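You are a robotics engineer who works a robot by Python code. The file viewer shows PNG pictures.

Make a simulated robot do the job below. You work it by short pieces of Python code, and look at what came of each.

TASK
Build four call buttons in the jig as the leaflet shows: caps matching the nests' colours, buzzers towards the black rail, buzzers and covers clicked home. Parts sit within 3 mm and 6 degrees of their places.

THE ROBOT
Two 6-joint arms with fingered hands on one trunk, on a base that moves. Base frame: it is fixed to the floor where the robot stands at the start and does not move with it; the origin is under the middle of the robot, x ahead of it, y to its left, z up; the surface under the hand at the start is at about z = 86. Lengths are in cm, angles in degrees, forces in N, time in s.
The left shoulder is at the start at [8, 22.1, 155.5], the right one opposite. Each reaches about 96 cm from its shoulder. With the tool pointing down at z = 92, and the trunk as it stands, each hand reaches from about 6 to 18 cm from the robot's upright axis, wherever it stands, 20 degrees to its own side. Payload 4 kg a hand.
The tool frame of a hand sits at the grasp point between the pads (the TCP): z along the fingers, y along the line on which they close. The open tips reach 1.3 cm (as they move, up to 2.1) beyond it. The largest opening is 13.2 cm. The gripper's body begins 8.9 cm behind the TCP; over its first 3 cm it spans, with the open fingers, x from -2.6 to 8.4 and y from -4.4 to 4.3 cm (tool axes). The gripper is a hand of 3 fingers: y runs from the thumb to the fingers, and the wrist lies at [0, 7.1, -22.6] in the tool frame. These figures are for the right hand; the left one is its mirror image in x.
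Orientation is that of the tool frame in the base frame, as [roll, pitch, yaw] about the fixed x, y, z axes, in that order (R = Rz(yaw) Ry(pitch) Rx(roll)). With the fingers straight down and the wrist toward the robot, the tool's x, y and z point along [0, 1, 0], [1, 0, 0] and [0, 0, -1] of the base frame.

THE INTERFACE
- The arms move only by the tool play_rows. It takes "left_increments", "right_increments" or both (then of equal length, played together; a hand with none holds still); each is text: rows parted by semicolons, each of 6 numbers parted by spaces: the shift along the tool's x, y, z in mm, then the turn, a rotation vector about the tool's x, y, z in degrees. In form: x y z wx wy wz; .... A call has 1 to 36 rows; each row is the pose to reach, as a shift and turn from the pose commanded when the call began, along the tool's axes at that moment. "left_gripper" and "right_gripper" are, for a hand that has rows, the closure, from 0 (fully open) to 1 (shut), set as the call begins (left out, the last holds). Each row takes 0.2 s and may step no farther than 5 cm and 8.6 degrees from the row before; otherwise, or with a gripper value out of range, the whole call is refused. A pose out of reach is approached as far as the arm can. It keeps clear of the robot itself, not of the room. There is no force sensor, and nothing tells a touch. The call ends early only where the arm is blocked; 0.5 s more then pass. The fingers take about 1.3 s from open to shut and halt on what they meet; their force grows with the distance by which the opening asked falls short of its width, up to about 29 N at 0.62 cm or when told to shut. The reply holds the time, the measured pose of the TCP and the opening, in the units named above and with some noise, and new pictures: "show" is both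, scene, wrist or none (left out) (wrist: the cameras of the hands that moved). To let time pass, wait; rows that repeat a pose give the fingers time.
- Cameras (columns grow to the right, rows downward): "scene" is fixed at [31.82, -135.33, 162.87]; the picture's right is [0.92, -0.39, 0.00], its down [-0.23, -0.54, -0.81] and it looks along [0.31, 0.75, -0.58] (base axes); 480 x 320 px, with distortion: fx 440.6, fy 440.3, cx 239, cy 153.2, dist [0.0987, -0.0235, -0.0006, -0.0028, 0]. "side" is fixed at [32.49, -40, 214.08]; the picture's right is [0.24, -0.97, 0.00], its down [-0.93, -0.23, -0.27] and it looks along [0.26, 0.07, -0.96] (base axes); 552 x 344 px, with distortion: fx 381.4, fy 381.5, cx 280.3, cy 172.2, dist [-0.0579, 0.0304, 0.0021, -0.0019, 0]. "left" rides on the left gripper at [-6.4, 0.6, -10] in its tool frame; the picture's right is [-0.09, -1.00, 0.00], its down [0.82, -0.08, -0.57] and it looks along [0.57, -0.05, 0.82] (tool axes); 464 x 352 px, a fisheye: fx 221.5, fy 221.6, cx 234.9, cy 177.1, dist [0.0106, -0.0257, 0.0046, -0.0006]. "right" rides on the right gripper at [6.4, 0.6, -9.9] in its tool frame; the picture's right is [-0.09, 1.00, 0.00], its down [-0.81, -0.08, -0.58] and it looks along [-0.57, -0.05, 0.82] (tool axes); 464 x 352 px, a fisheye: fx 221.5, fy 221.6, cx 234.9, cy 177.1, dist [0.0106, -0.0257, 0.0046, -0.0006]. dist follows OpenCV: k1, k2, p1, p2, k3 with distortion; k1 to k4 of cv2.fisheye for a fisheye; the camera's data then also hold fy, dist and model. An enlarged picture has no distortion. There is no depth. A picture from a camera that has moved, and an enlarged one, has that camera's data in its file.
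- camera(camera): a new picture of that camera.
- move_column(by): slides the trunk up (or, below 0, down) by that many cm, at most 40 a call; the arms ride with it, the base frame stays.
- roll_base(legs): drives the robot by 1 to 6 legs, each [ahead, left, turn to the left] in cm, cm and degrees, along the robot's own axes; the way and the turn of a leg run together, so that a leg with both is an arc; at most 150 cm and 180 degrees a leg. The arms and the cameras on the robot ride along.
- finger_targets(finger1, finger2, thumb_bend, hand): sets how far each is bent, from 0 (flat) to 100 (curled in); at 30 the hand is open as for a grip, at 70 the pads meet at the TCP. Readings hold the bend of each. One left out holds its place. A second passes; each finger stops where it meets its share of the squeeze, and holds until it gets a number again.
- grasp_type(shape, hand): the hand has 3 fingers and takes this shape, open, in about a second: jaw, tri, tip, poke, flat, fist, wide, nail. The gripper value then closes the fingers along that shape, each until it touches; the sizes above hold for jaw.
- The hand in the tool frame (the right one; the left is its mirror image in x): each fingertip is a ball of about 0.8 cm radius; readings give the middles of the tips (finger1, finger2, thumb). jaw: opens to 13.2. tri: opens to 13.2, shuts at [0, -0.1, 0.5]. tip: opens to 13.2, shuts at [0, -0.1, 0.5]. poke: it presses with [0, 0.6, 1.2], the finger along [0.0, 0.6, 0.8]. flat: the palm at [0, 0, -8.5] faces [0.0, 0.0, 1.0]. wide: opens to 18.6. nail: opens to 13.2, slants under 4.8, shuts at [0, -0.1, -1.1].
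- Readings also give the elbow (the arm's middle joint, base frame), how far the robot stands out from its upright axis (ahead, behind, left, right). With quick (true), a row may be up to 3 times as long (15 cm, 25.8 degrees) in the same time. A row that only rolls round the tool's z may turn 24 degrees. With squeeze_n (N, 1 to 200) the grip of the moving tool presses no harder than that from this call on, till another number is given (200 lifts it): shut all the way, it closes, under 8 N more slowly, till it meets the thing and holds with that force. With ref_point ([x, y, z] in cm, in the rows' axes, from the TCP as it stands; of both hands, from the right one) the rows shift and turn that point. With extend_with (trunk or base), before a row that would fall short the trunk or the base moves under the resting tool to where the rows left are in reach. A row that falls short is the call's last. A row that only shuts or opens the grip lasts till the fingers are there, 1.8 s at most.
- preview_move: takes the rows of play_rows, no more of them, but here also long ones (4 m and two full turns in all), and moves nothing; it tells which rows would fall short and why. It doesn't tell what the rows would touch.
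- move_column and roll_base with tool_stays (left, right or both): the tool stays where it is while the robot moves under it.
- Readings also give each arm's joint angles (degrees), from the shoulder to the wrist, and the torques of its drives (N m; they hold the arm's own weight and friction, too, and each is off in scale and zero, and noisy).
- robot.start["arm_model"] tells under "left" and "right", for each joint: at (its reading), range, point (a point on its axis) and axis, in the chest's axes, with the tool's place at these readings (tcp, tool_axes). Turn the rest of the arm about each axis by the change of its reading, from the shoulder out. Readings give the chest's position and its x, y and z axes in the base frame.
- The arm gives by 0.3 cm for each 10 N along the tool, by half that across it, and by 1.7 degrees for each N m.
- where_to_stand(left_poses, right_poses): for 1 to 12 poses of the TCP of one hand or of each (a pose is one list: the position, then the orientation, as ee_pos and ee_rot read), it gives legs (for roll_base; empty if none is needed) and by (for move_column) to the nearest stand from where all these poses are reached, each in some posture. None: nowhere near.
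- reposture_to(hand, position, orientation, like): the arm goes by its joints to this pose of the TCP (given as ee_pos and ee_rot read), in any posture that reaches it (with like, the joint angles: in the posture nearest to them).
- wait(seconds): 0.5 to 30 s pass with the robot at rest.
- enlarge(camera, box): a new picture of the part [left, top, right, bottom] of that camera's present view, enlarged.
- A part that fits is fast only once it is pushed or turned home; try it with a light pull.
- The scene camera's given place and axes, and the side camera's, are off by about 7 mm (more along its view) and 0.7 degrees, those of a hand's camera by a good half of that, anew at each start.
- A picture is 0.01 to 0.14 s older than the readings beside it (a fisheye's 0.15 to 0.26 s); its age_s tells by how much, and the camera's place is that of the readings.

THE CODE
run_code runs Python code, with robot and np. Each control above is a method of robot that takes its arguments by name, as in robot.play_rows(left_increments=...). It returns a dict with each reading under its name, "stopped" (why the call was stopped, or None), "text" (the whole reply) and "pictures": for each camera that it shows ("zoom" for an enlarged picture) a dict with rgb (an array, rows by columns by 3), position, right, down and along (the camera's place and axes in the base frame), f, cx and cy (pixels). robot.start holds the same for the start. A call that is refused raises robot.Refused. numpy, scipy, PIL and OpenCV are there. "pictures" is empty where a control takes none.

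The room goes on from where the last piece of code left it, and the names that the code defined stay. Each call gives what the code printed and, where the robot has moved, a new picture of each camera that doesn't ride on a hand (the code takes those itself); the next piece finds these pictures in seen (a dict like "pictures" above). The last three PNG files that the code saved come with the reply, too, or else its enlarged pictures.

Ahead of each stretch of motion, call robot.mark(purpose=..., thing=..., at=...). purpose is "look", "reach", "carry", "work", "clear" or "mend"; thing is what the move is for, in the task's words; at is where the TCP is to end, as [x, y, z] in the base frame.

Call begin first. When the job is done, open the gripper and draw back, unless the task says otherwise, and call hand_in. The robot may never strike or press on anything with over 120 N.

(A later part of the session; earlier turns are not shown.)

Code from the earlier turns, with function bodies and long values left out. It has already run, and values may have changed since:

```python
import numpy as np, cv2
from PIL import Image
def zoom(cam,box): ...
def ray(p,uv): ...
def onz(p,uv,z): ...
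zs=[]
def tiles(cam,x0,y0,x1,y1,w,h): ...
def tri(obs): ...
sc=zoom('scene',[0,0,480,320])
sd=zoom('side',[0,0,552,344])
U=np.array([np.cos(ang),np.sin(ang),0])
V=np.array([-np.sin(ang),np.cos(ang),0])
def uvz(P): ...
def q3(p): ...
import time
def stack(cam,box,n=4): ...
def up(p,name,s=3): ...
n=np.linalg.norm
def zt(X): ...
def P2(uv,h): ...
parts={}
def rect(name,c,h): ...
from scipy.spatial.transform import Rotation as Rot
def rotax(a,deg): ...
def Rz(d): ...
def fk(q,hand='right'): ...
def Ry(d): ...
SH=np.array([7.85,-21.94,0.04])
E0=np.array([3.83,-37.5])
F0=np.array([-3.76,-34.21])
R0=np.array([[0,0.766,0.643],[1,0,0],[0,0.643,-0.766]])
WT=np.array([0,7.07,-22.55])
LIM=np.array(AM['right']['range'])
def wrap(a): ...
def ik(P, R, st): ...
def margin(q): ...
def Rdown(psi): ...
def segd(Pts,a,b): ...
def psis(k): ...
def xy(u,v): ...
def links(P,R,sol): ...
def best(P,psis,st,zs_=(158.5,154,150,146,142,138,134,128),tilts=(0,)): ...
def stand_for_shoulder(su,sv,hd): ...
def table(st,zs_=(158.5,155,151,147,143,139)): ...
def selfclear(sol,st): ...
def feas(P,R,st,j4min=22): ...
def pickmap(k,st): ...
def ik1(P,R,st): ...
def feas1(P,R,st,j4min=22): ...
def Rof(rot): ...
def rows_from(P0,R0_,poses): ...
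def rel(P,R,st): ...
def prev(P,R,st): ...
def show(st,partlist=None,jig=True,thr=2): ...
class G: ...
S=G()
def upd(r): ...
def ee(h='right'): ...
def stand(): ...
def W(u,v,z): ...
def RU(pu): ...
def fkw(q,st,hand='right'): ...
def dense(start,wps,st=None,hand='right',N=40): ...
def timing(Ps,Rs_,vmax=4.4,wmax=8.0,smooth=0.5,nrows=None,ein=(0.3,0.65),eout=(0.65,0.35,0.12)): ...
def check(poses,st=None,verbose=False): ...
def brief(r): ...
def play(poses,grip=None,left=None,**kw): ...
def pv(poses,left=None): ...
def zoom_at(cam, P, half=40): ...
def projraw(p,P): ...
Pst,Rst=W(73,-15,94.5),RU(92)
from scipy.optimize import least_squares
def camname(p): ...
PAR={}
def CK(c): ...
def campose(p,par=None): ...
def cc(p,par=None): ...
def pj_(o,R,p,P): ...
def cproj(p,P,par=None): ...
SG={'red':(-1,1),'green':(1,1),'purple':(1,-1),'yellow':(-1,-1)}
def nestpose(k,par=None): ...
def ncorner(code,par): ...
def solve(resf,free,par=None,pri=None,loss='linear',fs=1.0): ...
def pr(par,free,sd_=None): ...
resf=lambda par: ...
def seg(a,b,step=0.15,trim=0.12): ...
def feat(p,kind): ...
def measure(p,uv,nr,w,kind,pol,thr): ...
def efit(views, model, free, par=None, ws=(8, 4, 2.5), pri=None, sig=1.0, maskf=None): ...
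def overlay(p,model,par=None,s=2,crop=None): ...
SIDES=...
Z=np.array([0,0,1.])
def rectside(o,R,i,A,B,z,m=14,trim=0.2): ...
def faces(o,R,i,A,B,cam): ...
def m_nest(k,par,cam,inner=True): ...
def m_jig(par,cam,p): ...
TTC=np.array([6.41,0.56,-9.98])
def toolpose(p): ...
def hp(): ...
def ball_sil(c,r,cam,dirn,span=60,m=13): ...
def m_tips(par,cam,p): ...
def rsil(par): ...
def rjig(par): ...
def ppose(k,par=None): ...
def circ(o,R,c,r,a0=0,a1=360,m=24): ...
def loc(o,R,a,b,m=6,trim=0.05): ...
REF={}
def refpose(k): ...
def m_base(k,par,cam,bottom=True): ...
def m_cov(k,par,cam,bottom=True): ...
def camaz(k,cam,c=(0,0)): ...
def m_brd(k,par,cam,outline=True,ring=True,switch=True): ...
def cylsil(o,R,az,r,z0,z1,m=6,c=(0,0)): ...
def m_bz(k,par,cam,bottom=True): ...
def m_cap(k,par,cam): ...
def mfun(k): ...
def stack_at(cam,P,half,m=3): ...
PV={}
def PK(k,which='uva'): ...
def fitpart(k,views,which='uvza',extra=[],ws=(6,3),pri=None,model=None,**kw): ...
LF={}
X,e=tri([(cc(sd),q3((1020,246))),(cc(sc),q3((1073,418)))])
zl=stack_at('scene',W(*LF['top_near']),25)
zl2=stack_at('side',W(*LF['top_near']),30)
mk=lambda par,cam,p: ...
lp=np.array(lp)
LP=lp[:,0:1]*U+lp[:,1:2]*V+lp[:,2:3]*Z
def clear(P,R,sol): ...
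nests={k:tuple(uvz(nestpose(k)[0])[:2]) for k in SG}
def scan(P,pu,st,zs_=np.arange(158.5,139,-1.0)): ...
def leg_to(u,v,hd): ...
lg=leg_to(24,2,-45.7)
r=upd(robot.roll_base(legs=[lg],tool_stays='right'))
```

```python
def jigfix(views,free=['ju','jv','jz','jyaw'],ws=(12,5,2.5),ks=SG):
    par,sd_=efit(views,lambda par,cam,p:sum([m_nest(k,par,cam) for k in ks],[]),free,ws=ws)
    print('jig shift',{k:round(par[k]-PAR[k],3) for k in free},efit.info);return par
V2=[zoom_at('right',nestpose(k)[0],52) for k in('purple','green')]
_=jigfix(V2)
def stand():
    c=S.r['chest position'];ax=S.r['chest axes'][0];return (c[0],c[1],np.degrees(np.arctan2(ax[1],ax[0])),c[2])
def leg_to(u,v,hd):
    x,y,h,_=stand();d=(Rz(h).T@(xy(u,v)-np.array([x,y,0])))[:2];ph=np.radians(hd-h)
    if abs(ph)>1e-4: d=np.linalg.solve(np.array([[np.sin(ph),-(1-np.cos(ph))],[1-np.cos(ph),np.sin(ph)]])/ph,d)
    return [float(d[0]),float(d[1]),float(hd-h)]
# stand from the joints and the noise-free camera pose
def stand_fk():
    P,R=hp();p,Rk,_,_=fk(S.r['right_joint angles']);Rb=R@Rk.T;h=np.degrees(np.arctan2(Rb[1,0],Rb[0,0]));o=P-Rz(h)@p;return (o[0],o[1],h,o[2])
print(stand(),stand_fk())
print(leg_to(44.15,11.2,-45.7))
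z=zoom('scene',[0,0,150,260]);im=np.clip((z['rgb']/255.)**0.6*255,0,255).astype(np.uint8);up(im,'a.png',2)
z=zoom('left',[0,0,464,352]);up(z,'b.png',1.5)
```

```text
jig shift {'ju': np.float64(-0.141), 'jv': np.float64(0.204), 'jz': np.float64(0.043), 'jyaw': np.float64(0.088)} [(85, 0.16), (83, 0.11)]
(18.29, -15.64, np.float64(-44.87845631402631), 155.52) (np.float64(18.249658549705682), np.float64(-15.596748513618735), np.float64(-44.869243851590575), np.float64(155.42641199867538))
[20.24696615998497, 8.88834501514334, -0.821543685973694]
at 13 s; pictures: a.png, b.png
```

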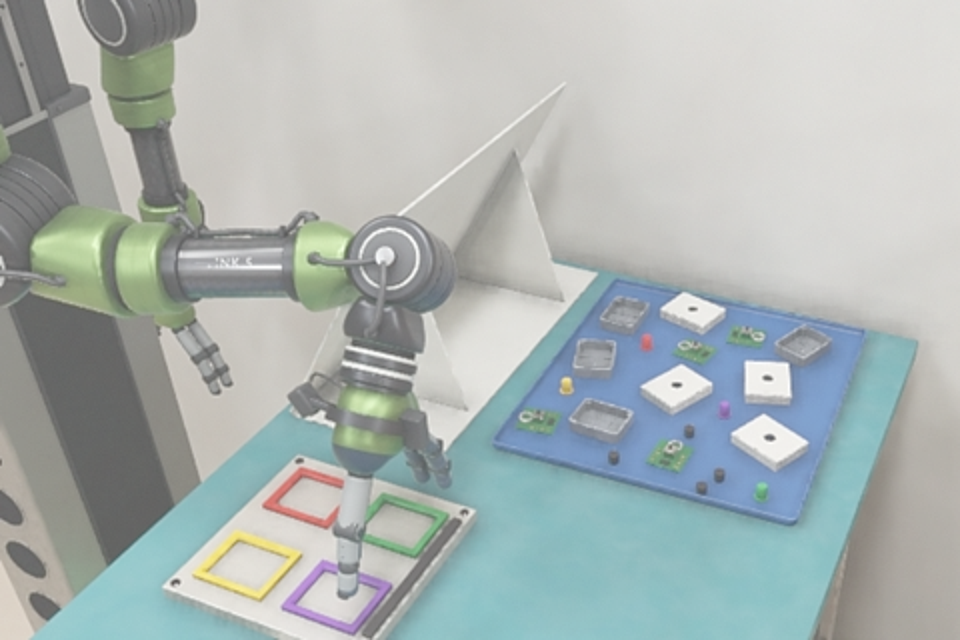

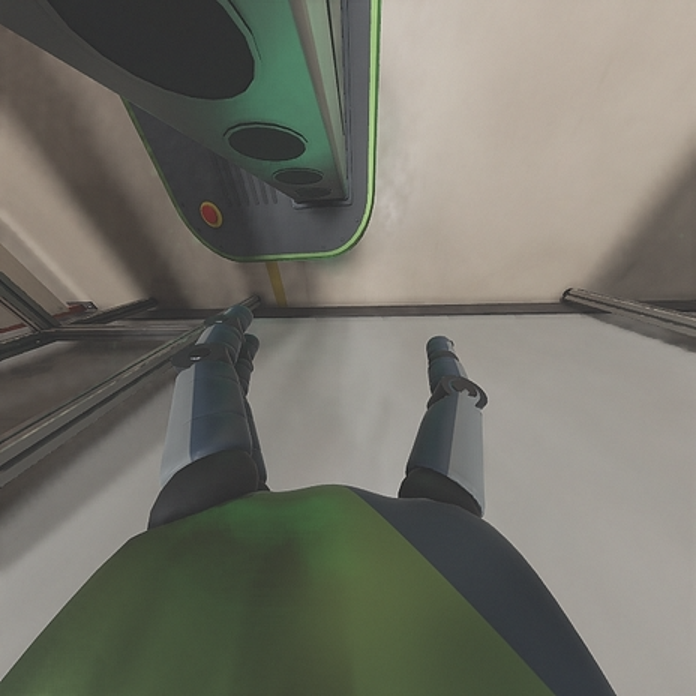

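```python
lg=leg_to(44.15,11.2,-45.7)
r=upd(robot.roll_base(legs=[lg],tool_stays='right'));print(r['text'])
st=stand_fk();print(st,uvz(np.r_[st[:2],0]),'shoulder',uvz(np.r_[st[:2],0]+Rz(st[2])@SH))
S.cmd['right']=hp();S.cmd['left']=ee('left');print(uvz(S.cmd['right'][0]))
V3=[zoom_at('right',nestpose(k)[0],52) for k in('purple','green')]
_=jigfix(V3)
```

```text
time_s: 17.6
left_ee_pos: [44.19, 7.45, 64.54]
left_ee_rot: [177.8, 0.0, 36.4]
left_width: 13.2
left_shape: jaw
left_bend: [30.0, 30.0, 30.0]
left_fingertips: [[-1.17, 7.3, 0.47], [1.24, 7.43, 0.49], [0.02, -7.46, 0.44]]
left_joint angles: [-7.9, -31.5, 0.0, 30.8, -0.1, -37.1, 0.0]
left_joint torques: [0.38, -6.79, -0.31, -2.09, 0.07, -0.45, 0.04]
left_elbow: [50.26, -0.97, 121.38]
right_ee_pos: [40.64, -62.06, 94.77]
right_ee_rot: [-179.9, 0.3, 137.1]
right_width: 13.19
right_shape: jaw
right_bend: [30.0, 30.0, 30.0]
right_fingertips: [[1.2, 7.47, 0.46], [-1.14, 7.41, 0.5], [0.04, -7.52, 0.34]]
right_joint angles: [-11.1, -26.9, 0.0, 118.1, -39.9, -96.0, -84.3]
right_joint torques: [-0.24, -0.49, -0.38, 7.21, -0.63, -0.04, 0.05]
right_elbow: [17.37, -37.34, 120.48]
trunk travel left (down, up): [-80.8, 3.2]
robot x, y, heading: [38.83, -23.75, -45.8]
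stands out: [32.9, 29.0, 30.2, 33.9]
chest position: [38.79, -23.84, 155.58]
chest axes: [[0.6994, -0.7147, 0.0003], [0.7147, 0.6994, -0.0001], [-0.0002, 0.0002, 1.0]]
(np.float64(38.85021699622756), np.float64(-24.074309995902297), np.float64(-45.74886218939702), np.float64(155.53014668845526)) [44.36339413 10.99095192  0.        ] shoulder [ 5.21946807e+01 -1.09557346e+01  4.00000000e-02]
[ 73.02767357 -14.13959059  94.81842424]
jig shift {'ju': np.float64(0.113), 'jv': np.float64(0.073), 'jz': np.float64(0.054), 'jyaw': np.float64(0.038)} [(88, 0.11), (93, 0.13)]
at 18 s; pictures: scene, side, 334_zoom.png, 336_zoom.png
```

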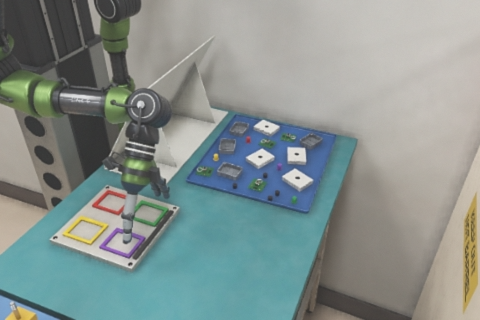

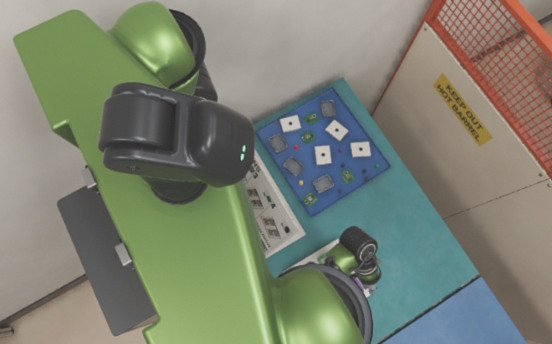

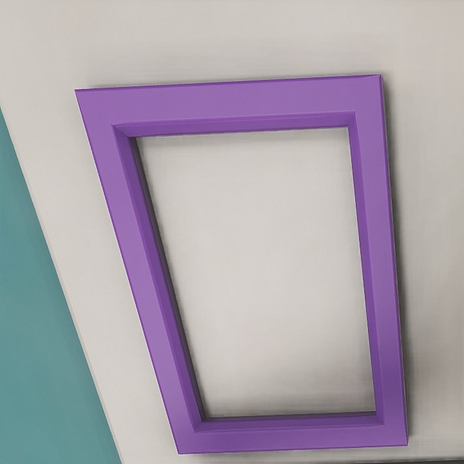

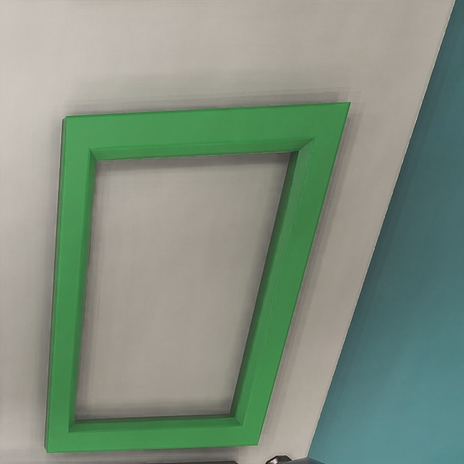

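```python
from scipy.optimize import minimize
def vRz(d):
    c,s=np.cos(np.radians(d)),np.sin(np.radians(d));o=np.zeros_like(c);return np.stack([np.stack([c,-s,o],-1),np.stack([s,c,o],-1),np.stack([o,o,o+1],-1)],-2)
def vRy(d):
    c,s=np.cos(np.radians(d)),np.sin(np.radians(d));o=np.zeros_like(c);return np.stack([np.stack([c,o,s],-1),np.stack([o,o+1,o],-1),np.stack([-s,o,c],-1)],-2)
def vfk(Q,st):
    Rb=Rz(st[2]);o=np.array([st[0],st[1],st[3]]);Sh=o+Rb@SH;R1=Rb@vRz(-Q[:,0]);R2=R1@vRy(-Q[:,1]);R4=R1@vRy(-Q[:,1]-Q[:,3])
    E=Sh+R2@np.array([E0[0],0,E0[1]]);Wr=E+R4@np.array([F0[0],0,F0[1]]);f=R4@np.array([0,0,-1.])
    R=R4@vRz(-Q[:,4])@vRy(-Q[:,5])@vRz(-Q[:,6])@R0;P=Wr-R@WT
    return P,R,Sh,E,Wr,f
LA=W(46.7,0,86.5);LD=W(15.1,0,26.4);LL=n(LD);LDn=LD/LL;LN=np.cross(LDn,V)
def dleaf(X):
    d=X-LA;s=d@LDn;v=X@V;a=np.maximum(0,np.maximum(-s,s-LL));b=np.maximum(0,np.maximum(3.8-v,v-45.8))
    d1=np.sqrt(a*a+b*b+(d@LN)**2)
    # struts behind the sheet
    s2=((X@U-65.9)*21+(X[...,2]-86.4)*7)/np.hypot(21,7);b2=np.maximum(0,np.maximum(10-v,v-39));top=np.maximum(0,X[...,2]-107.5)
    d2=np.sqrt(np.maximum(s2,0)**2+b2**2+top**2+np.maximum(0,58-X@U)**2)
    return np.minimum(d1,d2)
TP=np.array([[0,2.6,-17.2],[0,0,-12.5],[7.4,.6,-11],[4,.3,-11],[0,4.5,-7],[0,5,-3],[0,4,0],[0,-4.5,-7],[0,-5,-3],[0,-4,0]]);TR=np.array([4.8,4.8,2.3,2.3,2.3,2.2,2,1.3,1.2,1])
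FS=np.array([34,31,28,25,22,19,17,15,13,11,9,7,5,3]);FR=np.array([4.7]*5+[3.6]*6+[4.5]*3)
def vclear(Q,st):
    P,R,Sh,E,Wr,f=vfk(Q,st)
    X=np.concatenate([E[:,None],(E*.75+Sh*.25)[:,None],Wr[:,None]-f[:,None]*FS[None,:,None],Wr[:,None],P[:,None]+np.einsum('nij,kj->nki',R,TP)],1);rad=np.r_[6.5,6,FR,6.8,TR]
    c=(dleaf(X)-rad).min(1);w=(48.7-X@V-rad).min(1)
    e=(np.stack([E,Wr,(E+Sh)/2],1)-np.array([st[0],st[1],0]))@Rz(st[2]);d=np.maximum(0,np.maximum(np.array([-20,-12])-e[...,:2],e[...,:2]-np.array([-8,12])))
    s=(n(d,axis=2)-np.array([7,7,6])).min(1)
    low=(P[:,None]+np.einsum('nij,kj->nki',R,np.array([[2,4,1.2],[-2,4,1.2],[0,-4,1.2],[2,0,1.5],[-2,0,1.5]])))[...,2].min(1)-0.9
    i=[0,1,3,4,5,6];m=np.minimum(Q[:,i]-LIM[i,0],LIM[i,1]-Q[:,i]).min(1)
    return c,w,s,m,low,P,R
IDX=[0,1,3,4,5,6]
def transit(A_,B_,st=None,cmin=4.5,zmin=90.5,wtilt=0.3,N=36):
    st=st or S.st;qa=ik1(*A_,st)[0];qb=ik1(*B_,st)[0];t=np.linspace(0,1,N)[:,None]
    Bs=np.concatenate([4*t*(1-t)**3,6*t**2*(1-t)**2,4*t**3*(1-t)],1)
    c0,w0,s0,m0,l0,_,_=vclear(np.stack([qa,qb]),st);tt=t[:,0]
    def need(v0,v,k=8): return np.minimum(v,np.minimum(v0[0]+k*tt*3,v0[1]+k*(1-tt)*3))
    def Qof(x):
        Q=qa+(qb-qa)*t;Q[:,IDX]+=Bs@x.reshape(3,6);return Q
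    def res(x):
        Q=Qof(x);c,w,s,m,low,P,R=vclear(Q,st);tilt=np.degrees(np.arccos(np.clip(-R[:,2,2],-1,1)))
        dR=np.diff(R,axis=0).reshape(-1)*57/1.41
        return np.r_[np.diff(P,axis=0).ravel(),0.35*dR,0.2*np.diff(Q,axis=0).ravel(),wtilt*0.2*tilt,
          5*np.maximum(0,need(c0,cmin,3)-c),5*np.maximum(0,need(w0,4,3)-w),5*np.maximum(0,need(s0,2.5,3)-s),3*np.maximum(0,need(m0,5,3)-m),5*np.maximum(0,need(l0,zmin)-low),2*np.maximum(0,need([qa[3],qb[3]],30)-Q[:,3]),2*np.maximum(0,Q[:,5]+20)]
    x=least_squares(res,np.zeros(18),x_scale=10,max_nfev=60).x;Q=Qof(x);P,R=vfk(Q,st)[:2]
    return P,R
def route(A_,B_,up0=0,up1=0,st=None,**kw):
    # straight up by up0, smooth transit, straight down by up1
    A1=(A_[0]+Z*up0,A_[1]);B1=(B_[0]+Z*up1,B_[1]);P,R=transit(A1,B1,st,**kw)
    if up0: d=dense(A_,[A1],N=10);P=np.r_[d[0][:-1],P];R=np.r_[d[1][:-1],R]
    if up1: d=dense(B1,[B_],N=10);P=np.r_[P,d[0][1:]];R=np.r_[R,d[1][1:]]
    return P,R
def check(poses,st=None,verbose=False):
    st=st or S.st;ss=[ik1(P,R,st) for P,R in poses]
    if any(s is None for s in ss): print('OUT OF REACH rows',[i for i,s in enumerate(ss) if s is None]);return None
    Q=np.array([s[0] for s in ss]);c,w,s,m,low,P,R=vclear(Q,st);tilt=np.degrees(np.arccos(np.clip(-R[:,2,2],-1,1)))
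    if verbose:
        for i in range(len(Q)): print(i,uvz(P[i]).round(1),Q[i,IDX].round(0),'c%.1f w%.1f s%.1f low%.1f tilt%.0f'%(c[i],w[i],s[i],low[i],tilt[i]))
    print(len(poses),'rows; leaflet %.1f wall %.1f self %.1f jmargin %.1f J4min %.0f low %.1f tilt %.0f dq %.0f'%(c.min(),w.min(),s.min(),m.min(),Q[:,3].min(),low.min(),tilt.max(),np.abs(np.diff(Q,axis=0)).max() if len(Q)>1 else 0))
    return Q
def stand_fk():
    P,R=hp();p,Rk=[a[0] for a in vfk(np.array([S.r['right_joint angles']]),(0,0,0,0))[:2]];Rb=R@Rk.T;h=np.degrees(np.arctan2(Rb[1,0],Rb[0,0]));o=P-Rz(h)@p;return (o[0],o[1],h,o[2])
S.st=stand_fk();print(S.st)
k='base3';o,_=ppose(k);pre=(o+Z*5.2,RU(PAR[k+'_a']+90))
t=time.time();path=timing(*route(S.cmd['right'],pre));print(time.time()-t);check(path,verbose=True);pv(path)
za=stack_at('side',W(71,36,87),22);zb=stack_at('scene',W(71,36,87),18)
mk=lambda par,cam,p:[(np.array([W(u,v,86.95) for u in(69,70) for v in(34,35,36,37,38,39)]),0)]
Image.fromarray(np.hstack([overlay(v,mk,PAR,1.5)[:480] for v in (za,zb)])).save('a.png')
```

```text
(np.float64(38.82253250246637), np.float64(-24.144201623712085), np.float64(-45.74796683525743), np.float64(155.5382289577925))
1.0642528533935547
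0 [ 74.  -13.3  94.8] [-12. -25. 117. -39. -98. -83.] c8.9 w48.3 s6.1 low92.4 tilt0
1 [ 76.  -11.5  94.8] [ -14.  -21.  115.  -38. -101.  -81.] c9.0 w47.0 s6.8 low92.4 tilt2
2 [79.1 -8.7 94.6] [ -17.  -16.  110.  -36. -105.  -77.] c8.3 w44.8 s8.3 low92.2 tilt3
3 [82.2 -5.8 94.4] [ -19.  -10.  105.  -34. -107.  -73.] c7.2 w42.6 s10.1 low92.0 tilt5
4 [85.1 -2.8 94.2] [ -21.   -5.  100.  -31. -109.  -68.] c6.0 w40.3 s12.2 low91.6 tilt7
5 [87.9  0.3 93.9] [ -23.    1.   94.  -29. -110.  -62.] c5.5 w37.8 s14.0 low91.3 tilt9
6 [90.5  3.6 93.7] [ -25.    6.   88.  -26. -110.  -56.] c5.1 w35.3 s15.1 low90.9 tilt10
7 [92.7  7.2 93.6] [ -27.   11.   81.  -22. -110.  -49.] c4.7 w32.4 s16.0 low90.7 tilt12
8 [94.3 11.1 93.5] [ -29.   16.   75.  -17. -110.  -39.] c4.5 w29.3 s16.9 low90.5 tilt14
9 [95.  15.2 93.6] [ -32.   21.   68.  -12. -110.  -29.] c4.4 w25.9 s17.6 low90.5 tilt15
10 [94.8 19.2 93.7] [ -35.   25.   62.   -6. -110.  -18.] c4.9 w22.3 s18.0 low90.6 tilt16
11 [93.6 22.8 93.8] [ -39.   28.   57.   -1. -110.   -6.] c5.5 w19.0 s18.2 low90.7 tilt15
12 [91.5 25.9 93.9] [ -42.   30.   53.    5. -110.    5.] c6.1 w15.8 s18.2 low90.9 tilt13
13 [88.8 28.7 93.9] [ -45.   32.   50.   11. -110.   16.] c6.5 w12.5 s18.0 low91.1 tilt11
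14 [85.4 31.1 93.8] [ -49.   33.   48.   17. -109.   27.] c6.5 w9.2 s17.7 low91.2 tilt8
15 [81.7 33.1 93.5] [ -52.   34.   46.   23. -108.   38.] c6.2 w6.6 s17.2 low91.1 tilt4
16 [77.9 34.7 92.9] [ -56.   33.   45.   28. -105.   47.] c5.6 w4.4 s16.6 low90.5 tilt2
17 [75.5 35.7 92.3] [ -58.   32.   45.   31. -102.   53.] c5.0 w3.3 s16.1 low89.9 tilt0
18 [74.2 36.2 91.8] [ -59.   32.   45.   33. -100.   56.] c4.5 w2.8 s15.9 low89.4 tilt0
19 [73.7 36.3 91.6] [-59.  32.  45.  34. -99.  57.] c4.1 w2.7 s15.8 low89.2 tilt0
20 rows; leaflet 4.1 wall 2.7 self 6.1 jmargin 4.7 J4min 45 low 89.2 tilt 16 dq 11
every row is in reach
right fingertips at the last pose, as now bent (base frame): [[83.4, -31.7, 90.9], [81.8, -33.4, 90.9], [72.0, -22.0, 91.1]]
at 18 s; pictures: scene, side, a.png
```

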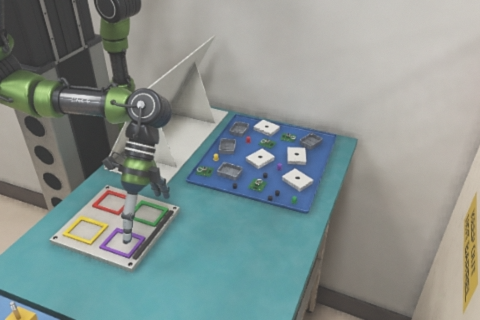

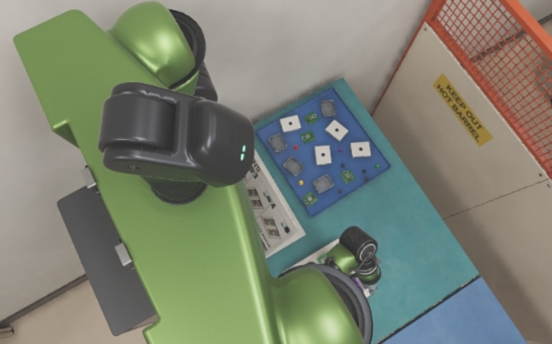

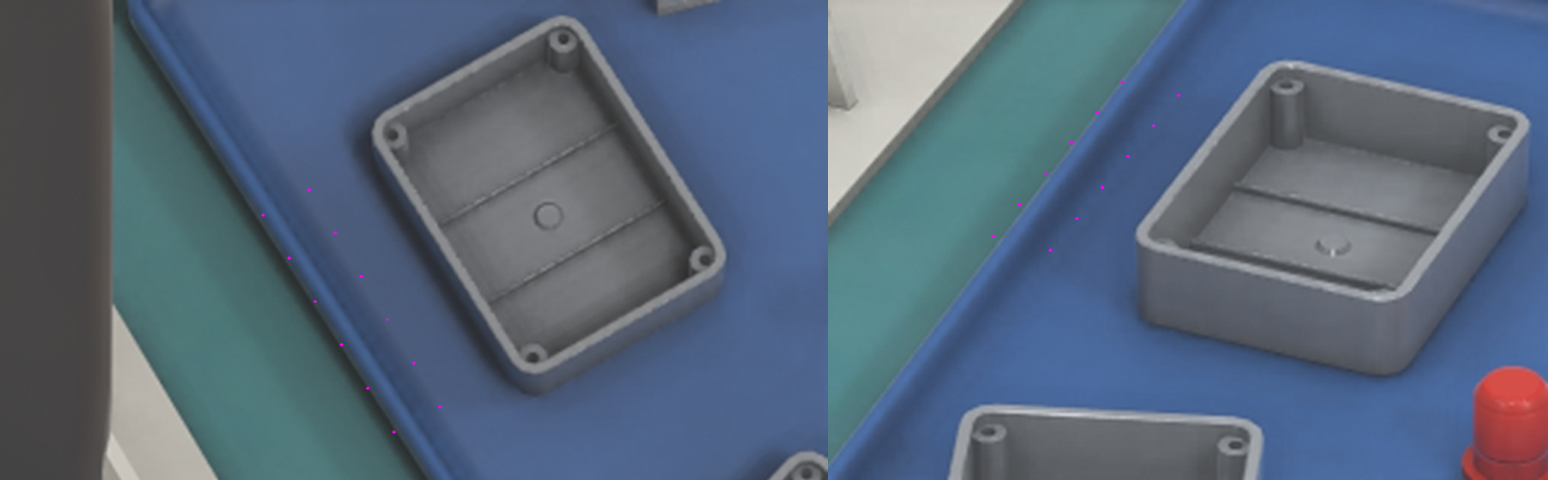

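```python
def gw(w): return float(np.clip(1-w/13.2,0,1))
path=timing(*route(S.cmd['right'],pre,zmin=92));check(path)
robot.mark(purpose='reach',thing='base (housing) at the far left of the tray',at=(o+Z*2.3).round(1).tolist())
r=play(path,grip=gw(5.8));print(r['right_fingertips'],r['right_bend'])
P,R=hp();print('cam-derived',uvz(P).round(2),(P-S.cmd['right'][0]).round(2))
def hview(P,half=60): return zoom_at('right',P,half)
v=hview(o+Z*1.4,70)
def fingermask(p,P,o,par):
    if camname(p)!='hand' or 'caps' not in p: return np.ones(len(P),bool)
    ok=np.ones(len(P),bool);d=P-o;L=n(d,axis=1);d=d/L[:,None]
    for c,rr in p['caps']:
        t=np.clip(d@(c-o),0,L);ok&=n(o+d*t[:,None]-c,axis=1)>rr
    return ok
def addcaps(p):
    P,R=toolpose(p);tips=np.array(S.r['right_fingertips']);cs=[]
    for t_ in tips:
        root=np.array([t_[0],np.sign(t_[1])*3.5,-9]);mid=(t_+root)/2+np.array([0,np.sign(t_[1])*0.8,0])
        for s in np.linspace(0,1,14): cs.append((P+R@((1-s)**2*t_+2*s*(1-s)*mid+s*s*root),1.0+0.5*min(1,s*4)))
    p['caps']=cs;return p
addcaps(v)
def fitpart(k,views,which='uvza',extra=[],ws=(6,3),pri=None,model=None,**kw):
    REF[k]=ppose(k);f=PK(k,[c for c in which if not(c=='a' and mfun(k) in(m_bz,m_cap))])+extra
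    model=model or (lambda par,cam,p:mfun(k)(k,par,cam,**kw))
    par,sd_=efit(views,model,f,ws=ws,pri=pri,maskf=fingermask);print(' '.join(f'{a}={par[a]:.3f}({par[a]-PAR[a]:+.3f})' for a in f),efit.info);REF.pop(k);return par
par=fitpart(k,[v],ws=(14,6,3))
Image.fromarray(overlay(v,lambda par,cam,p:m_base(k,par,cam),par,2)).save('a.png')
```

```text
20 rows; leaflet 4.1 wall 2.7 self 6.1 jmargin 4.7 J4min 44 low 89.2 tilt 17 dq 12
t 22.7 stop None uvz [73.52 36.24 91.68] err [-0.22  0.08  0.03] [-0.   0.1  0.2] w 5.78 chest 155.49 q [-58.9, 31.2, 0.0, 46.1, 33.7, -99.6, 57.1]
[[1.14, 3.74, 0.59], [-1.14, 3.62, 0.54], [0.02, -3.86, 0.48]] [53.0, 53.0, 52.0]
cam-derived [73.48 36.06 91.67] [-0.38 -0.02  0.02]
base3_u=73.907(+0.180) base3_v=36.213(-0.127) base3_z=86.437(-0.013) base3_a=-89.165(-0.074) [(63, 0.19)]
at 23 s; pictures: scene, side, a.png
```

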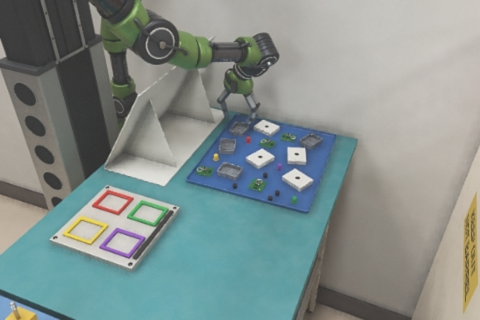

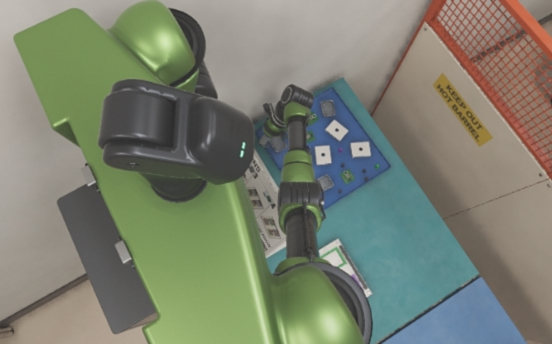

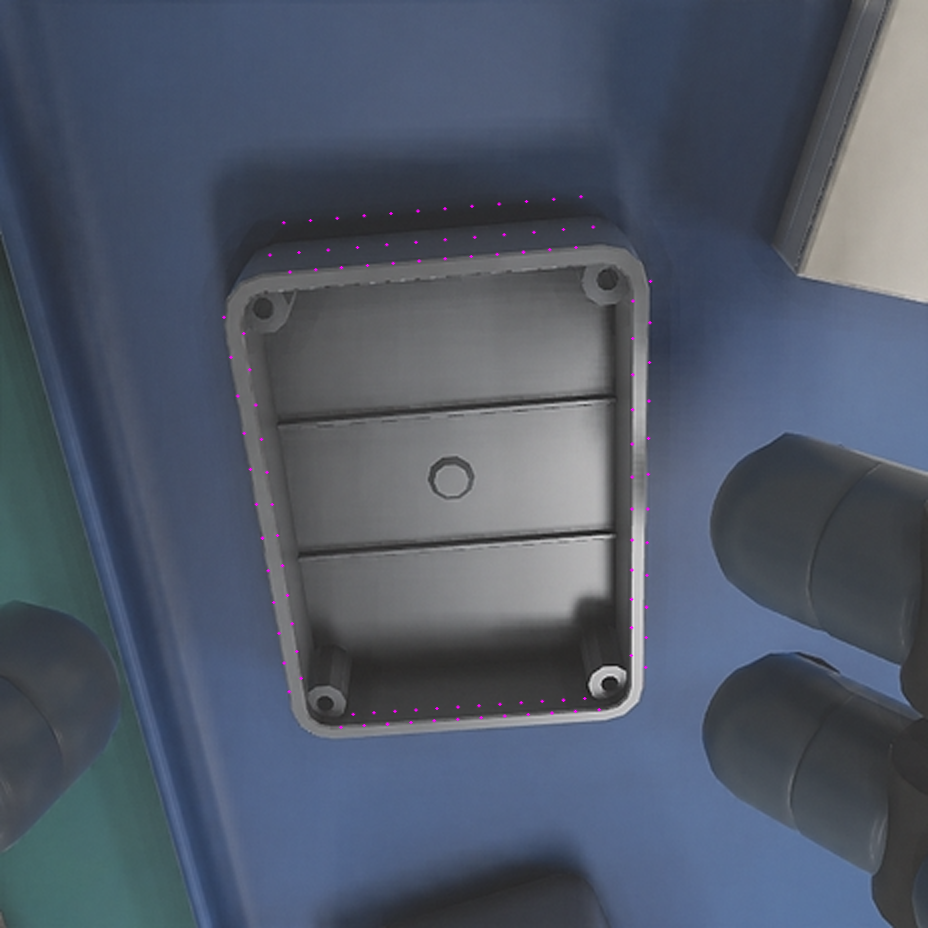

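```python
def feat(p,kind):
    key='_'+kind
    if key not in p:
        im=p['rgb'].astype(np.float32)
        if kind=='chroma': im=((im.max(2)-im.min(2))/(im.max(2)+25)*255)[...,None]
        elif kind=='lum': im=(100*np.log(im.mean(2)+15))[...,None]
        elif kind=='grey': im=(100*np.log(im.min(2)+15))[...,None]
        elif kind=='green': im=((im[...,1]-np.maximum(im[...,0],im[...,2]))/(im.max(2)+25)*255)[...,None]
        elif kind=='dark': im=(-100*np.log(im.max(2)+15))[...,None]
        p[key]=cv2.GaussianBlur(im,(0,0),0.7).reshape(im.shape)
    return p[key]
def m_base(k,par,cam,bottom=False):
    o,R=ppose(k,par);o0,R0_=refpose(k);E=[]
    for i in range(4):
        nn=R0_@SIDES[i][0]
        E.append((*rectside(o,R,i,par['bA'],par['bB'],par['bh'],14,0.6),'rgb',4))
        E.append((*rectside(o,R,i,par['ba'],par['bb'],par['bh'],14,0.6),'lum',4,nn))
    return E
def m_base_in(k,par,cam):
    o,R=ppose(k,par);o0,R0_=refpose(k)
    return [(*rectside(o,R,i,par['bA'],par['bB'],par['bh'],14,0.6),'grey',5,-(R0_@SIDES[i][0])) for i in range(4)]
def fixpos(p):
    if camname(p)=='hand':
        R=toolpose(p)[1];p['position']=np.array(S.r['right_ee_pos'])+R@TTC;addcaps(p)
    return p
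def hview(P,half=60): return fixpos(zoom_at('right',P,half))
def now():
    return np.array(S.r['right_ee_pos']),hp()[1]
v=hview(o+Z*1.4,70)
keep=dict(PAR);par=fitpart(k,[v],which='uva',ws=(16,8,4),model=lambda par,cam,p:m_base_in(k,par,cam));PAR.update(par)
par=fitpart(k,[v],ws=(4,2.5));PAR.update(keep)
p2=dict(par);sv_=dict(PAR);PAR.update(par);_=fitpart(k,[v],which='uva',extra=['bA','bB','ba','bb'],ws=(3,2));PAR.update(sv_)
Image.fromarray(overlay(v,lambda par,cam,p:m_base(k,par,cam),par,2)).save('a.png')
P,R=now();print('part in tool',(R.T@(ppose(k,par)[0]-P)).round(2),[round(par[a],3) for a in PK(k,'uvza')])
zz=stack_at('scene',P,20);zz2=stack_at('scene',W(62,22,114),45)
mk=lambda par,cam,p:[ball_sil(P+R@np.array(t_),0.8,cam,R[:,2],100) for t_ in S.r['right_fingertips']]
Image.fromarray(np.hstack([overlay(zz,mk,PAR,1.5),overlay(zz2,lambda *a:[],PAR,1.5)])).save('b.png')
```

```text
base3_u=73.941(+0.213) base3_v=36.212(-0.128) base3_a=-89.178(-0.087) [(54, 0.38)]
base3_u=73.949(+0.008) base3_v=36.200(-0.012) base3_z=86.421(-0.029) base3_a=-89.064(+0.114) [(93, 0.21)]
base3_u=73.948(-0.001) base3_v=36.201(+0.001) base3_a=-89.190(-0.126) bA=2.999(-0.001) bB=2.293(-0.007) ba=2.811(+0.001) bb=2.119(+0.004) [(95, 0.2)]
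part in tool [-0.02  0.45  5.26] [np.float64(73.949), np.float64(36.2), np.float64(86.421), np.float64(-89.064)]
at 23 s; pictures: a.png, b.png
```

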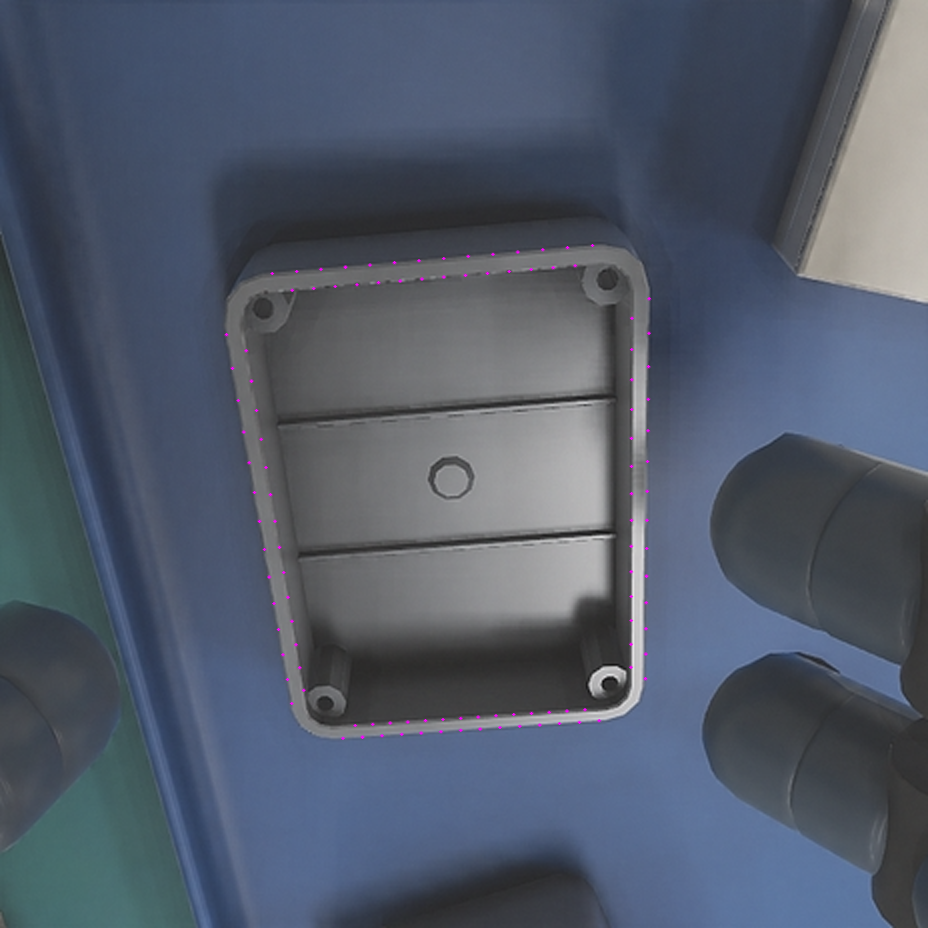

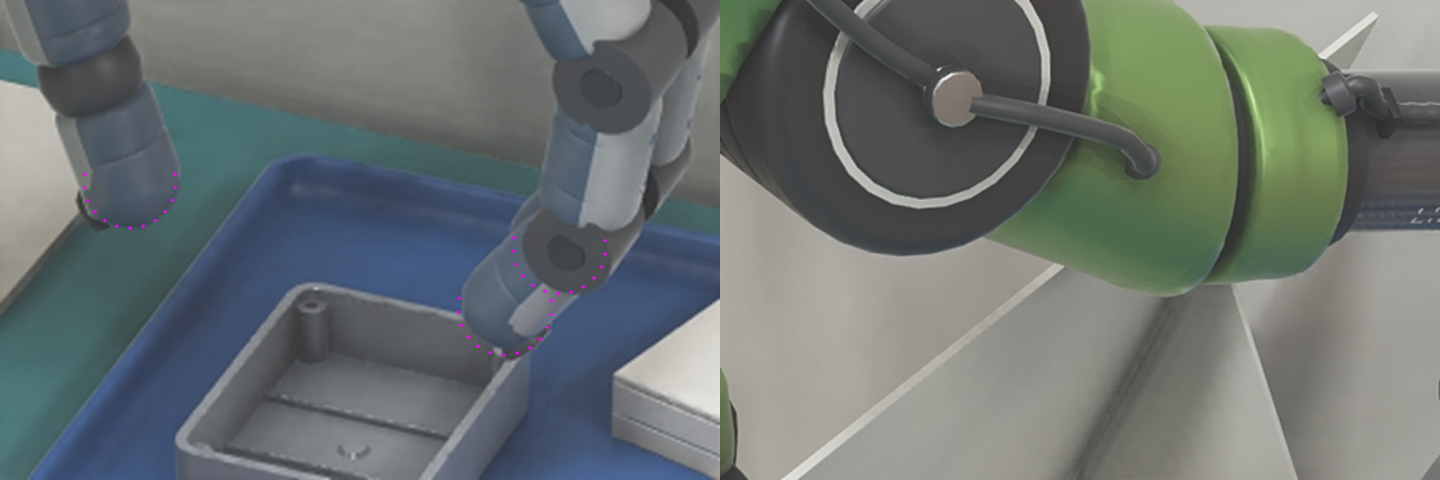

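```python
q=cc(v)
for i,uv in ((2,(122,680)),(0,(711,520)),(1,(702,735))):
    c=P+R@np.array(S.r['right_fingertips'][i]);d=ray(q,(np.array(uv)+.5)/2-.5)[0];print(i,round(n(np.cross(c-q['position'],d)),2))
PAR.update({a:par[a] for a in PK(k,'uvza')})
def sync():
    S.cmd['right']=(np.array(S.r['right_ee_pos']),S.cmd['right'][1])
def lin(B_,vmax=2.0,via=None,**kw):
    return timing(*dense(S.cmd['right'],(via or [])+[B_]),vmax=vmax,**{'ein':(0.5,),'eout':(0.6,0.25),**kw})
def descend(B_,first=0.5,vmax=1.5):
    # take out the sideways error in the upper part of the way
    P0_=S.cmd['right'][0];mid=B_[0]+Z*(P0_[2]-B_[0][2])*(1-first)
    return lin(B_,vmax,via=[(mid,B_[1])],smooth=0.3)
def grip(w=None,sq=None,rows=1):
    kw={} if sq is None else dict(squeeze_n=sq)
    r=play([S.cmd['right']]*rows,grip=1.0 if w is None else gw(w),**kw);print('tips',r['right_fingertips']);return r
sync();o,_=ppose(k);Rg=RU(PAR[k+'_a']+90);G_=(o+Z*1.68+Rg@np.array([0,0.06,0]),Rg)
path=descend(G_);check(path)
r=play(path);r=grip(sq=10)
v=hview(o+Z*1.4,80);par=fitpart(k,[v],ws=(6,3))
P,R=now();print('part in tool',(R.T@(ppose(k,par)[0]-P)).round(2))
zz=stack_at('scene',o+Z,18)
Image.fromarray(np.hstack([overlay(v,lambda par,cam,p:m_base(k,par,cam),par,1.5),cv2.resize(zz['rgb'],(1044,696),interpolation=cv2.INTER_CUBIC)])).save('a.png')
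```

```text
2 0.96
0 0.83
1 0.73
5 rows; leaflet 3.2 wall 2.8 self 15.8 jmargin 16.8 J4min 29 low 85.7 tilt 0 dq 5
t 24.3 stop None uvz [73.96 36.25 88.05] err [ 0.    0.06 -0.05] [0.1 0.2 0.2] w 5.68 chest 155.49 q [-58.4, 37.7, 0.0, 27.8, 32.9, -90.1, 50.2]
t 25.7 stop None uvz [73.91 36.23 88.  ] err [-0.05  0.09 -0.1 ] [-0.   0.1  0.2] w 4.27 chest 155.48 q [-58.5, 37.6, 0.0, 27.9, 32.9, -90.0, 50.2]
tips [[1.19, 2.99, 0.52], [-1.17, 3.0, 0.5], [0.03, -2.77, 0.4]]
base3_u=73.995(+0.046) base3_v=36.322(+0.122) base3_z=86.494(+0.072) base3_a=-88.761(+0.303) [(73, 0.2)]
part in tool [0.1  0.09 1.51]
at 26 s; pictures: scene, side, a.png
```

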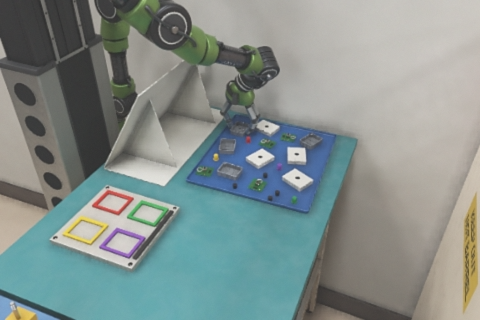

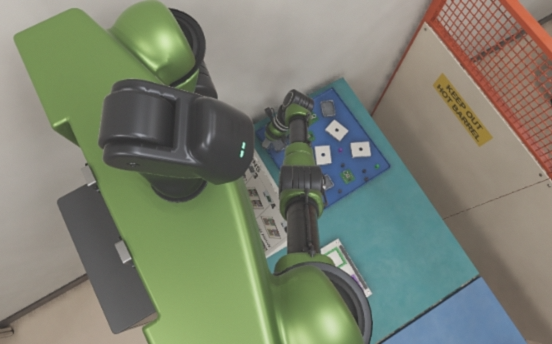

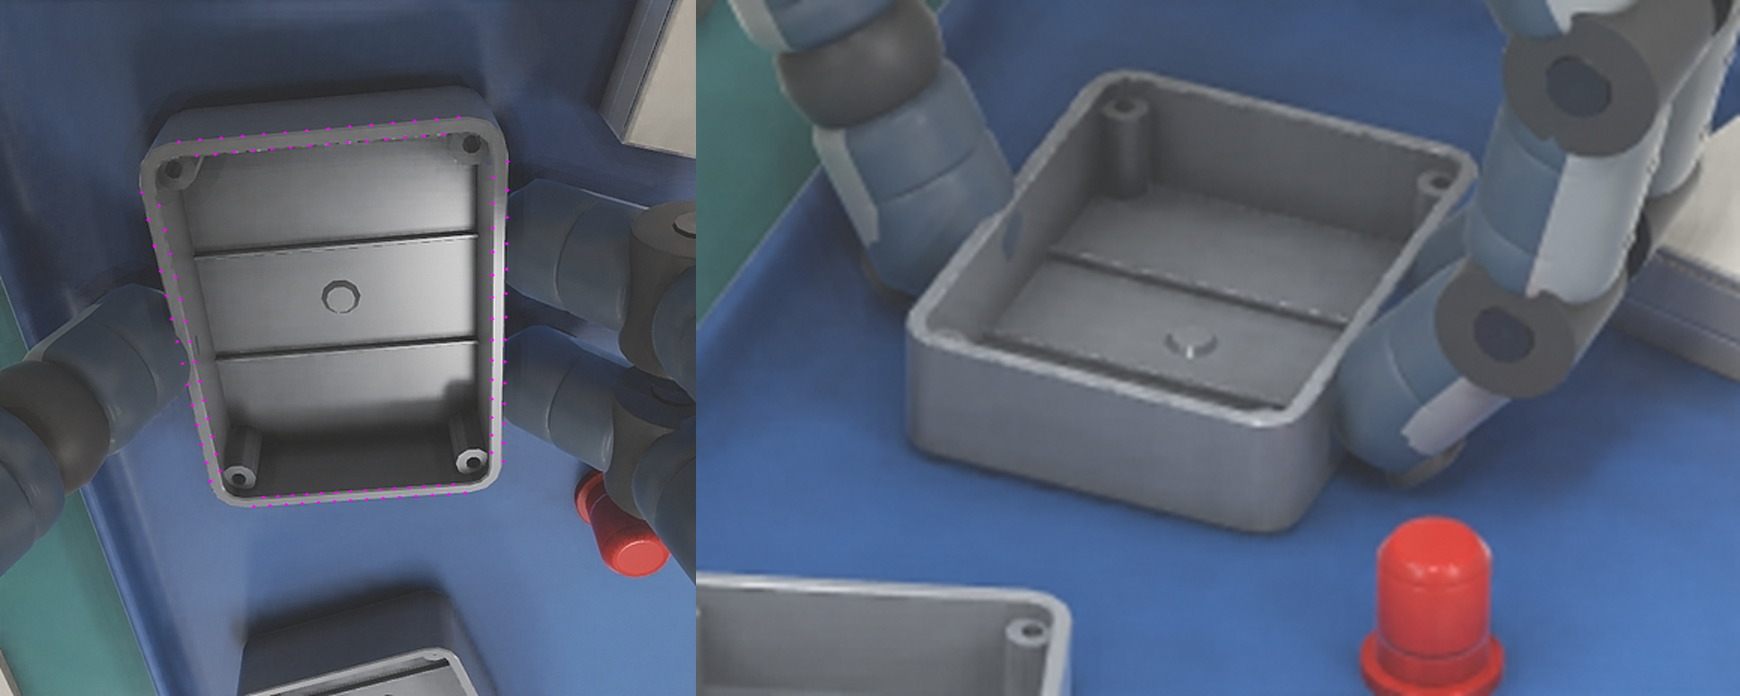

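```python
def held_from(par,k):
    P,R=now();o,Ro=ppose(k,par);return R.T@(o-P),R.T@Ro
def setpose(k,o,R):
    u_=uvz(o);yaw=np.degrees(np.arctan2(R[1,0],R[0,0]));rv=np.degrees(Rot.from_matrix(Rz(yaw).T@R).as_rotvec())
    PAR.update({k+'_u':u_[0],k+'_v':u_[1],k+'_z':u_[2],k+'_a':wrap(yaw+45.7),k+'_rx':rv[0],k+'_ry':rv[1]})
def put_held(k):
    P,R=now();setpose(k,P+R@S.held[0],R@S.held[1])
def tool_for(o,Ro):
    R=Ro@S.held[1].T;return o-R@S.held[0],R
def symR(Rn,pu):
    # the turn of the nest by a multiple of 180 that gives a tool heading nearest to pu
    c=[Rn,Rn@Rz(180)];return min(c,key=lambda Rr:Rot.from_matrix(Rr@S.held[1].T@RU(pu).T).magnitude())
S.held=held_from(par,k);nk='purple';on,Rn=nestpose(nk)
Rt=RU(90);pre=(on+Z*2.6-Rt@S.held[0],Rt)
path=timing(*route(S.cmd['right'],pre,up0=3.0,up1=1.0,zmin=91.5),ein=(0.2,0.45,0.75));check(path);pv(path)
robot.mark(purpose='carry',thing='base (housing) to the purple nest',at=(on+Z*2).round(1).tolist())
r=play(path)
put_held(k);v=hview(ppose(k)[0]+Z*0.5,95)
def fit_held(k,v,ws=(6,3),**kw):
    par=fitpart(k,v,which=['u','v','z','a','rx','ry'],ws=ws,pri={k+'_rx':(0,3),k+'_ry':(0,3)},**kw);PAR.update(par);S.held=held_from(par,k)
    print('held',S.held[0].round(2));return par
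par=fit_held(k,[v])
def boxmask(k,A_,B_,z0,z1):
    o,R=ppose(k)
    def f(p,P,cam,par):
        a=(cam-o)@R;d=(P-o)@R-a;lo=(np.array([-A_,-B_,z0])-a)/d;hi=(np.array([A_,B_,z1])-a)/d
        t0=np.minimum(lo,hi).max(1);t1=np.maximum(lo,hi).min(1);return ~((t0<t1)&(t0<1))&fingermask(p,P,cam,par)
    return f
def jigfix(views,free=['ju','jv','jz','jyaw'],ws=(12,5,2.5),ks=SG,mask=fingermask):
    par,sd_=efit(views,lambda par,cam,p:sum([m_nest(k,par,cam) for k in ks],[]),free,ws=ws,maskf=mask)
    print('jig shift',{k:round(float(par[k]-PAR[k]),3) for k in free},efit.info);return par
v2=hview(nestpose('green')[0],50)
pj2=jigfix([v,v2],mask=boxmask(k,3.1,2.4,-0.05,1.5))
Image.fromarray(overlay(v,lambda par,cam,p:m_base(k,par,cam)+m_jig(par,cam,p),pj2,2)).save('a.png')
```

```text
22 rows; leaflet 3.6 wall 2.8 self 2.8 jmargin 4.7 J4min 33 low 86.6 tilt 19 dq 12
every row is in reach
right fingertips at the last pose, as now bent (base frame): [[36.3, -59.0, 90.8], [38.0, -60.7, 90.8], [33.0, -63.9, 90.9]]
t 31.5 stop None uvz [ 68.84 -18.33  91.38] err [ 0.08 -0.17 -0.12] [0.  0.1 0.2] w 4.21 chest 155.46 q [0.5, -32.2, 0.0, 115.3, -40.3, -84.5, -86.1]
base3_u=68.758(+0.014) base3_v=-18.273(-0.034) base3_z=89.879(+0.005) base3_a=0.304(-0.030) base3_rx=-0.662(-0.782) base3_ry=0.578(+0.268) [(71, 0.16)]
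held [0.08 0.06 1.5 ]
jig shift {'ju': 0.161, 'jv': 0.024, 'jz': -0.083, 'jyaw': -0.048} [(24, 0.1), (53, 0.13)]
at 32 s; pictures: scene, side, a.png
```

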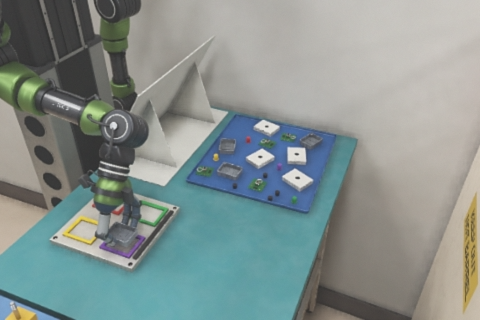

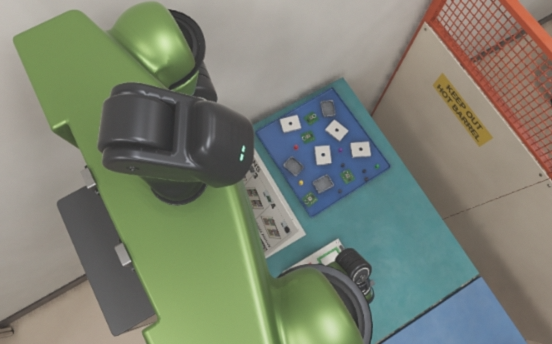

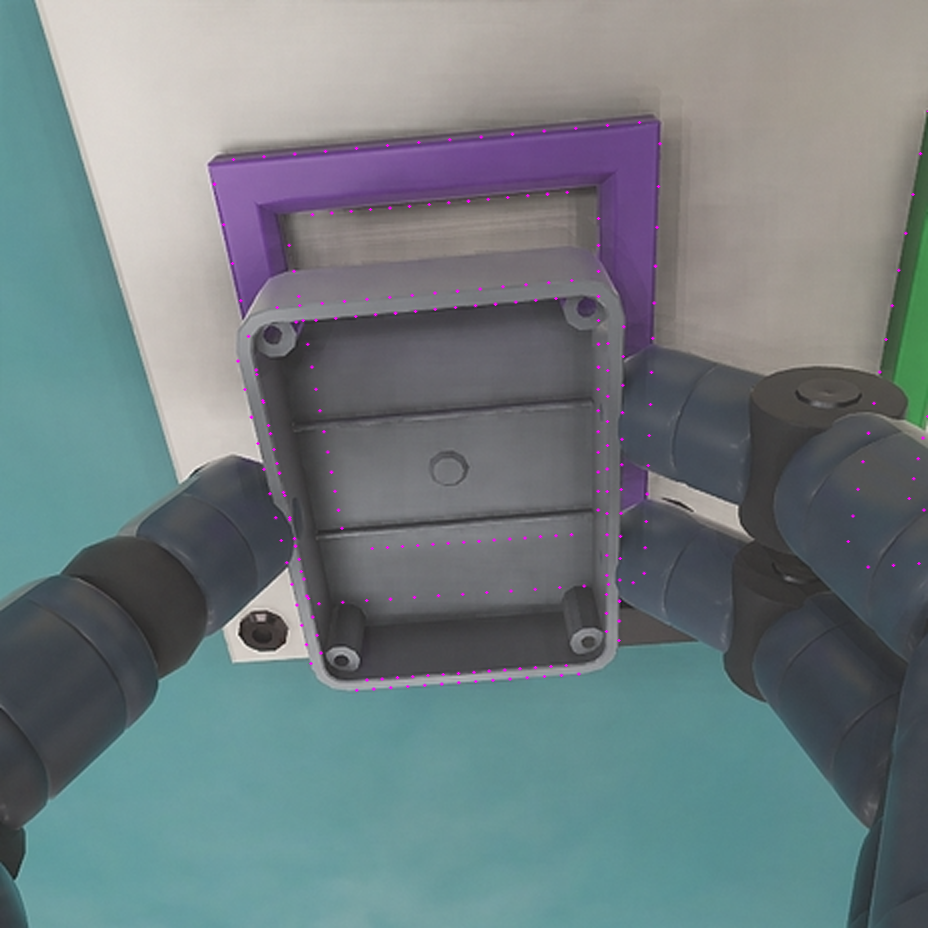

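```python
S.off=np.zeros(3)
def fixpos(p):
    if camname(p)=='hand':
        R=toolpose(p)[1];p['position']=np.array(S.r['right_ee_pos'])+S.off+R@TTC;addcaps(p)
    return p
def now(): return np.array(S.r['right_ee_pos'])+S.off,hp()[1]
def sync(): S.cmd['right']=(np.array(S.r['right_ee_pos'])+S.off,S.cmd['right'][1])
def apply_shift(par,views):
    d=-W(par['ju']-PAR['ju'],par['jv']-PAR['jv'],par['jz']-PAR['jz']);S.off=S.off+d
    for p in views: fixpos(p)
def localize(views,mask=fingermask,ws=(12,5,2.5)):
    par=jigfix(views,['ju','jv','jz'],ws=ws,mask=mask);apply_shift(par,views);return par
localize([v,v2],boxmask(k,3.1,2.4,-0.05,1.5));sync();put_held(k)
def level_target(o,yaw_uv,k):
    # tool stays upright; turn it so that the held part gets this heading
    P,R=now();d=wrap(yaw_uv-PAR[k+'_a']);d=wrap(2*d)/2 if k[:3]!='brd' else d
    Rc=Rz(d)@S.cmd['right'][1];return o-Rz(d)@R@S.held[0],Rc
T_=level_target(on+Z*0.45,PAR['jyaw'],k);print(uvz(T_[0]-S.cmd['right'][0]).round(2))
path=descend(T_,vmax=1.0);check(path);r=play(path)
put_held(k);v=hview(ppose(k)[0]+Z*0.5,95);localize([v],boxmask(k,3.1,2.4,-0.05,1.5));put_held(k);par=fit_held(k,[v])
print('part-nest',uvz(ppose(k)[0]-on).round(2))
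Image.fromarray(overlay(v,lambda par,cam,p:m_base(k,par,cam)+m_jig(par,cam,p),PAR,2)).save('a.png')
```

```text
jig shift {'ju': 0.163, 'jv': 0.021, 'jz': -0.082} [(29, 0.07), (54, 0.13)]
[-0.03  0.12 -2.12]
4 rows; leaflet 9.7 wall 53.0 self 2.7 jmargin 31.3 J4min 112 low 86.9 tilt 0 dq 2
t 32.7 stop None uvz [ 68.76 -18.15  89.3 ] err [ 0.13 -0.03 -0.04] [-0.1 -0.1  0.4] w 4.21 chest 155.5 q [0.3, -31.5, 0.0, 111.5, -40.4, -82.2, -84.0]
jig shift {'ju': -0.049, 'jv': 0.072, 'jz': -0.049} [(22, 0.07)]
base3_u=68.548(-0.018) base3_v=-18.182(+0.005) base3_z=87.952(+0.023) base3_a=0.342(-0.043) base3_rx=-0.506(+0.036) base3_ry=0.478(-0.022) [(74, 0.18)]
held [0.1  0.06 1.48]
part-nest [-0.02 -0.01  0.56]
at 33 s; pictures: scene, side, a.png
```

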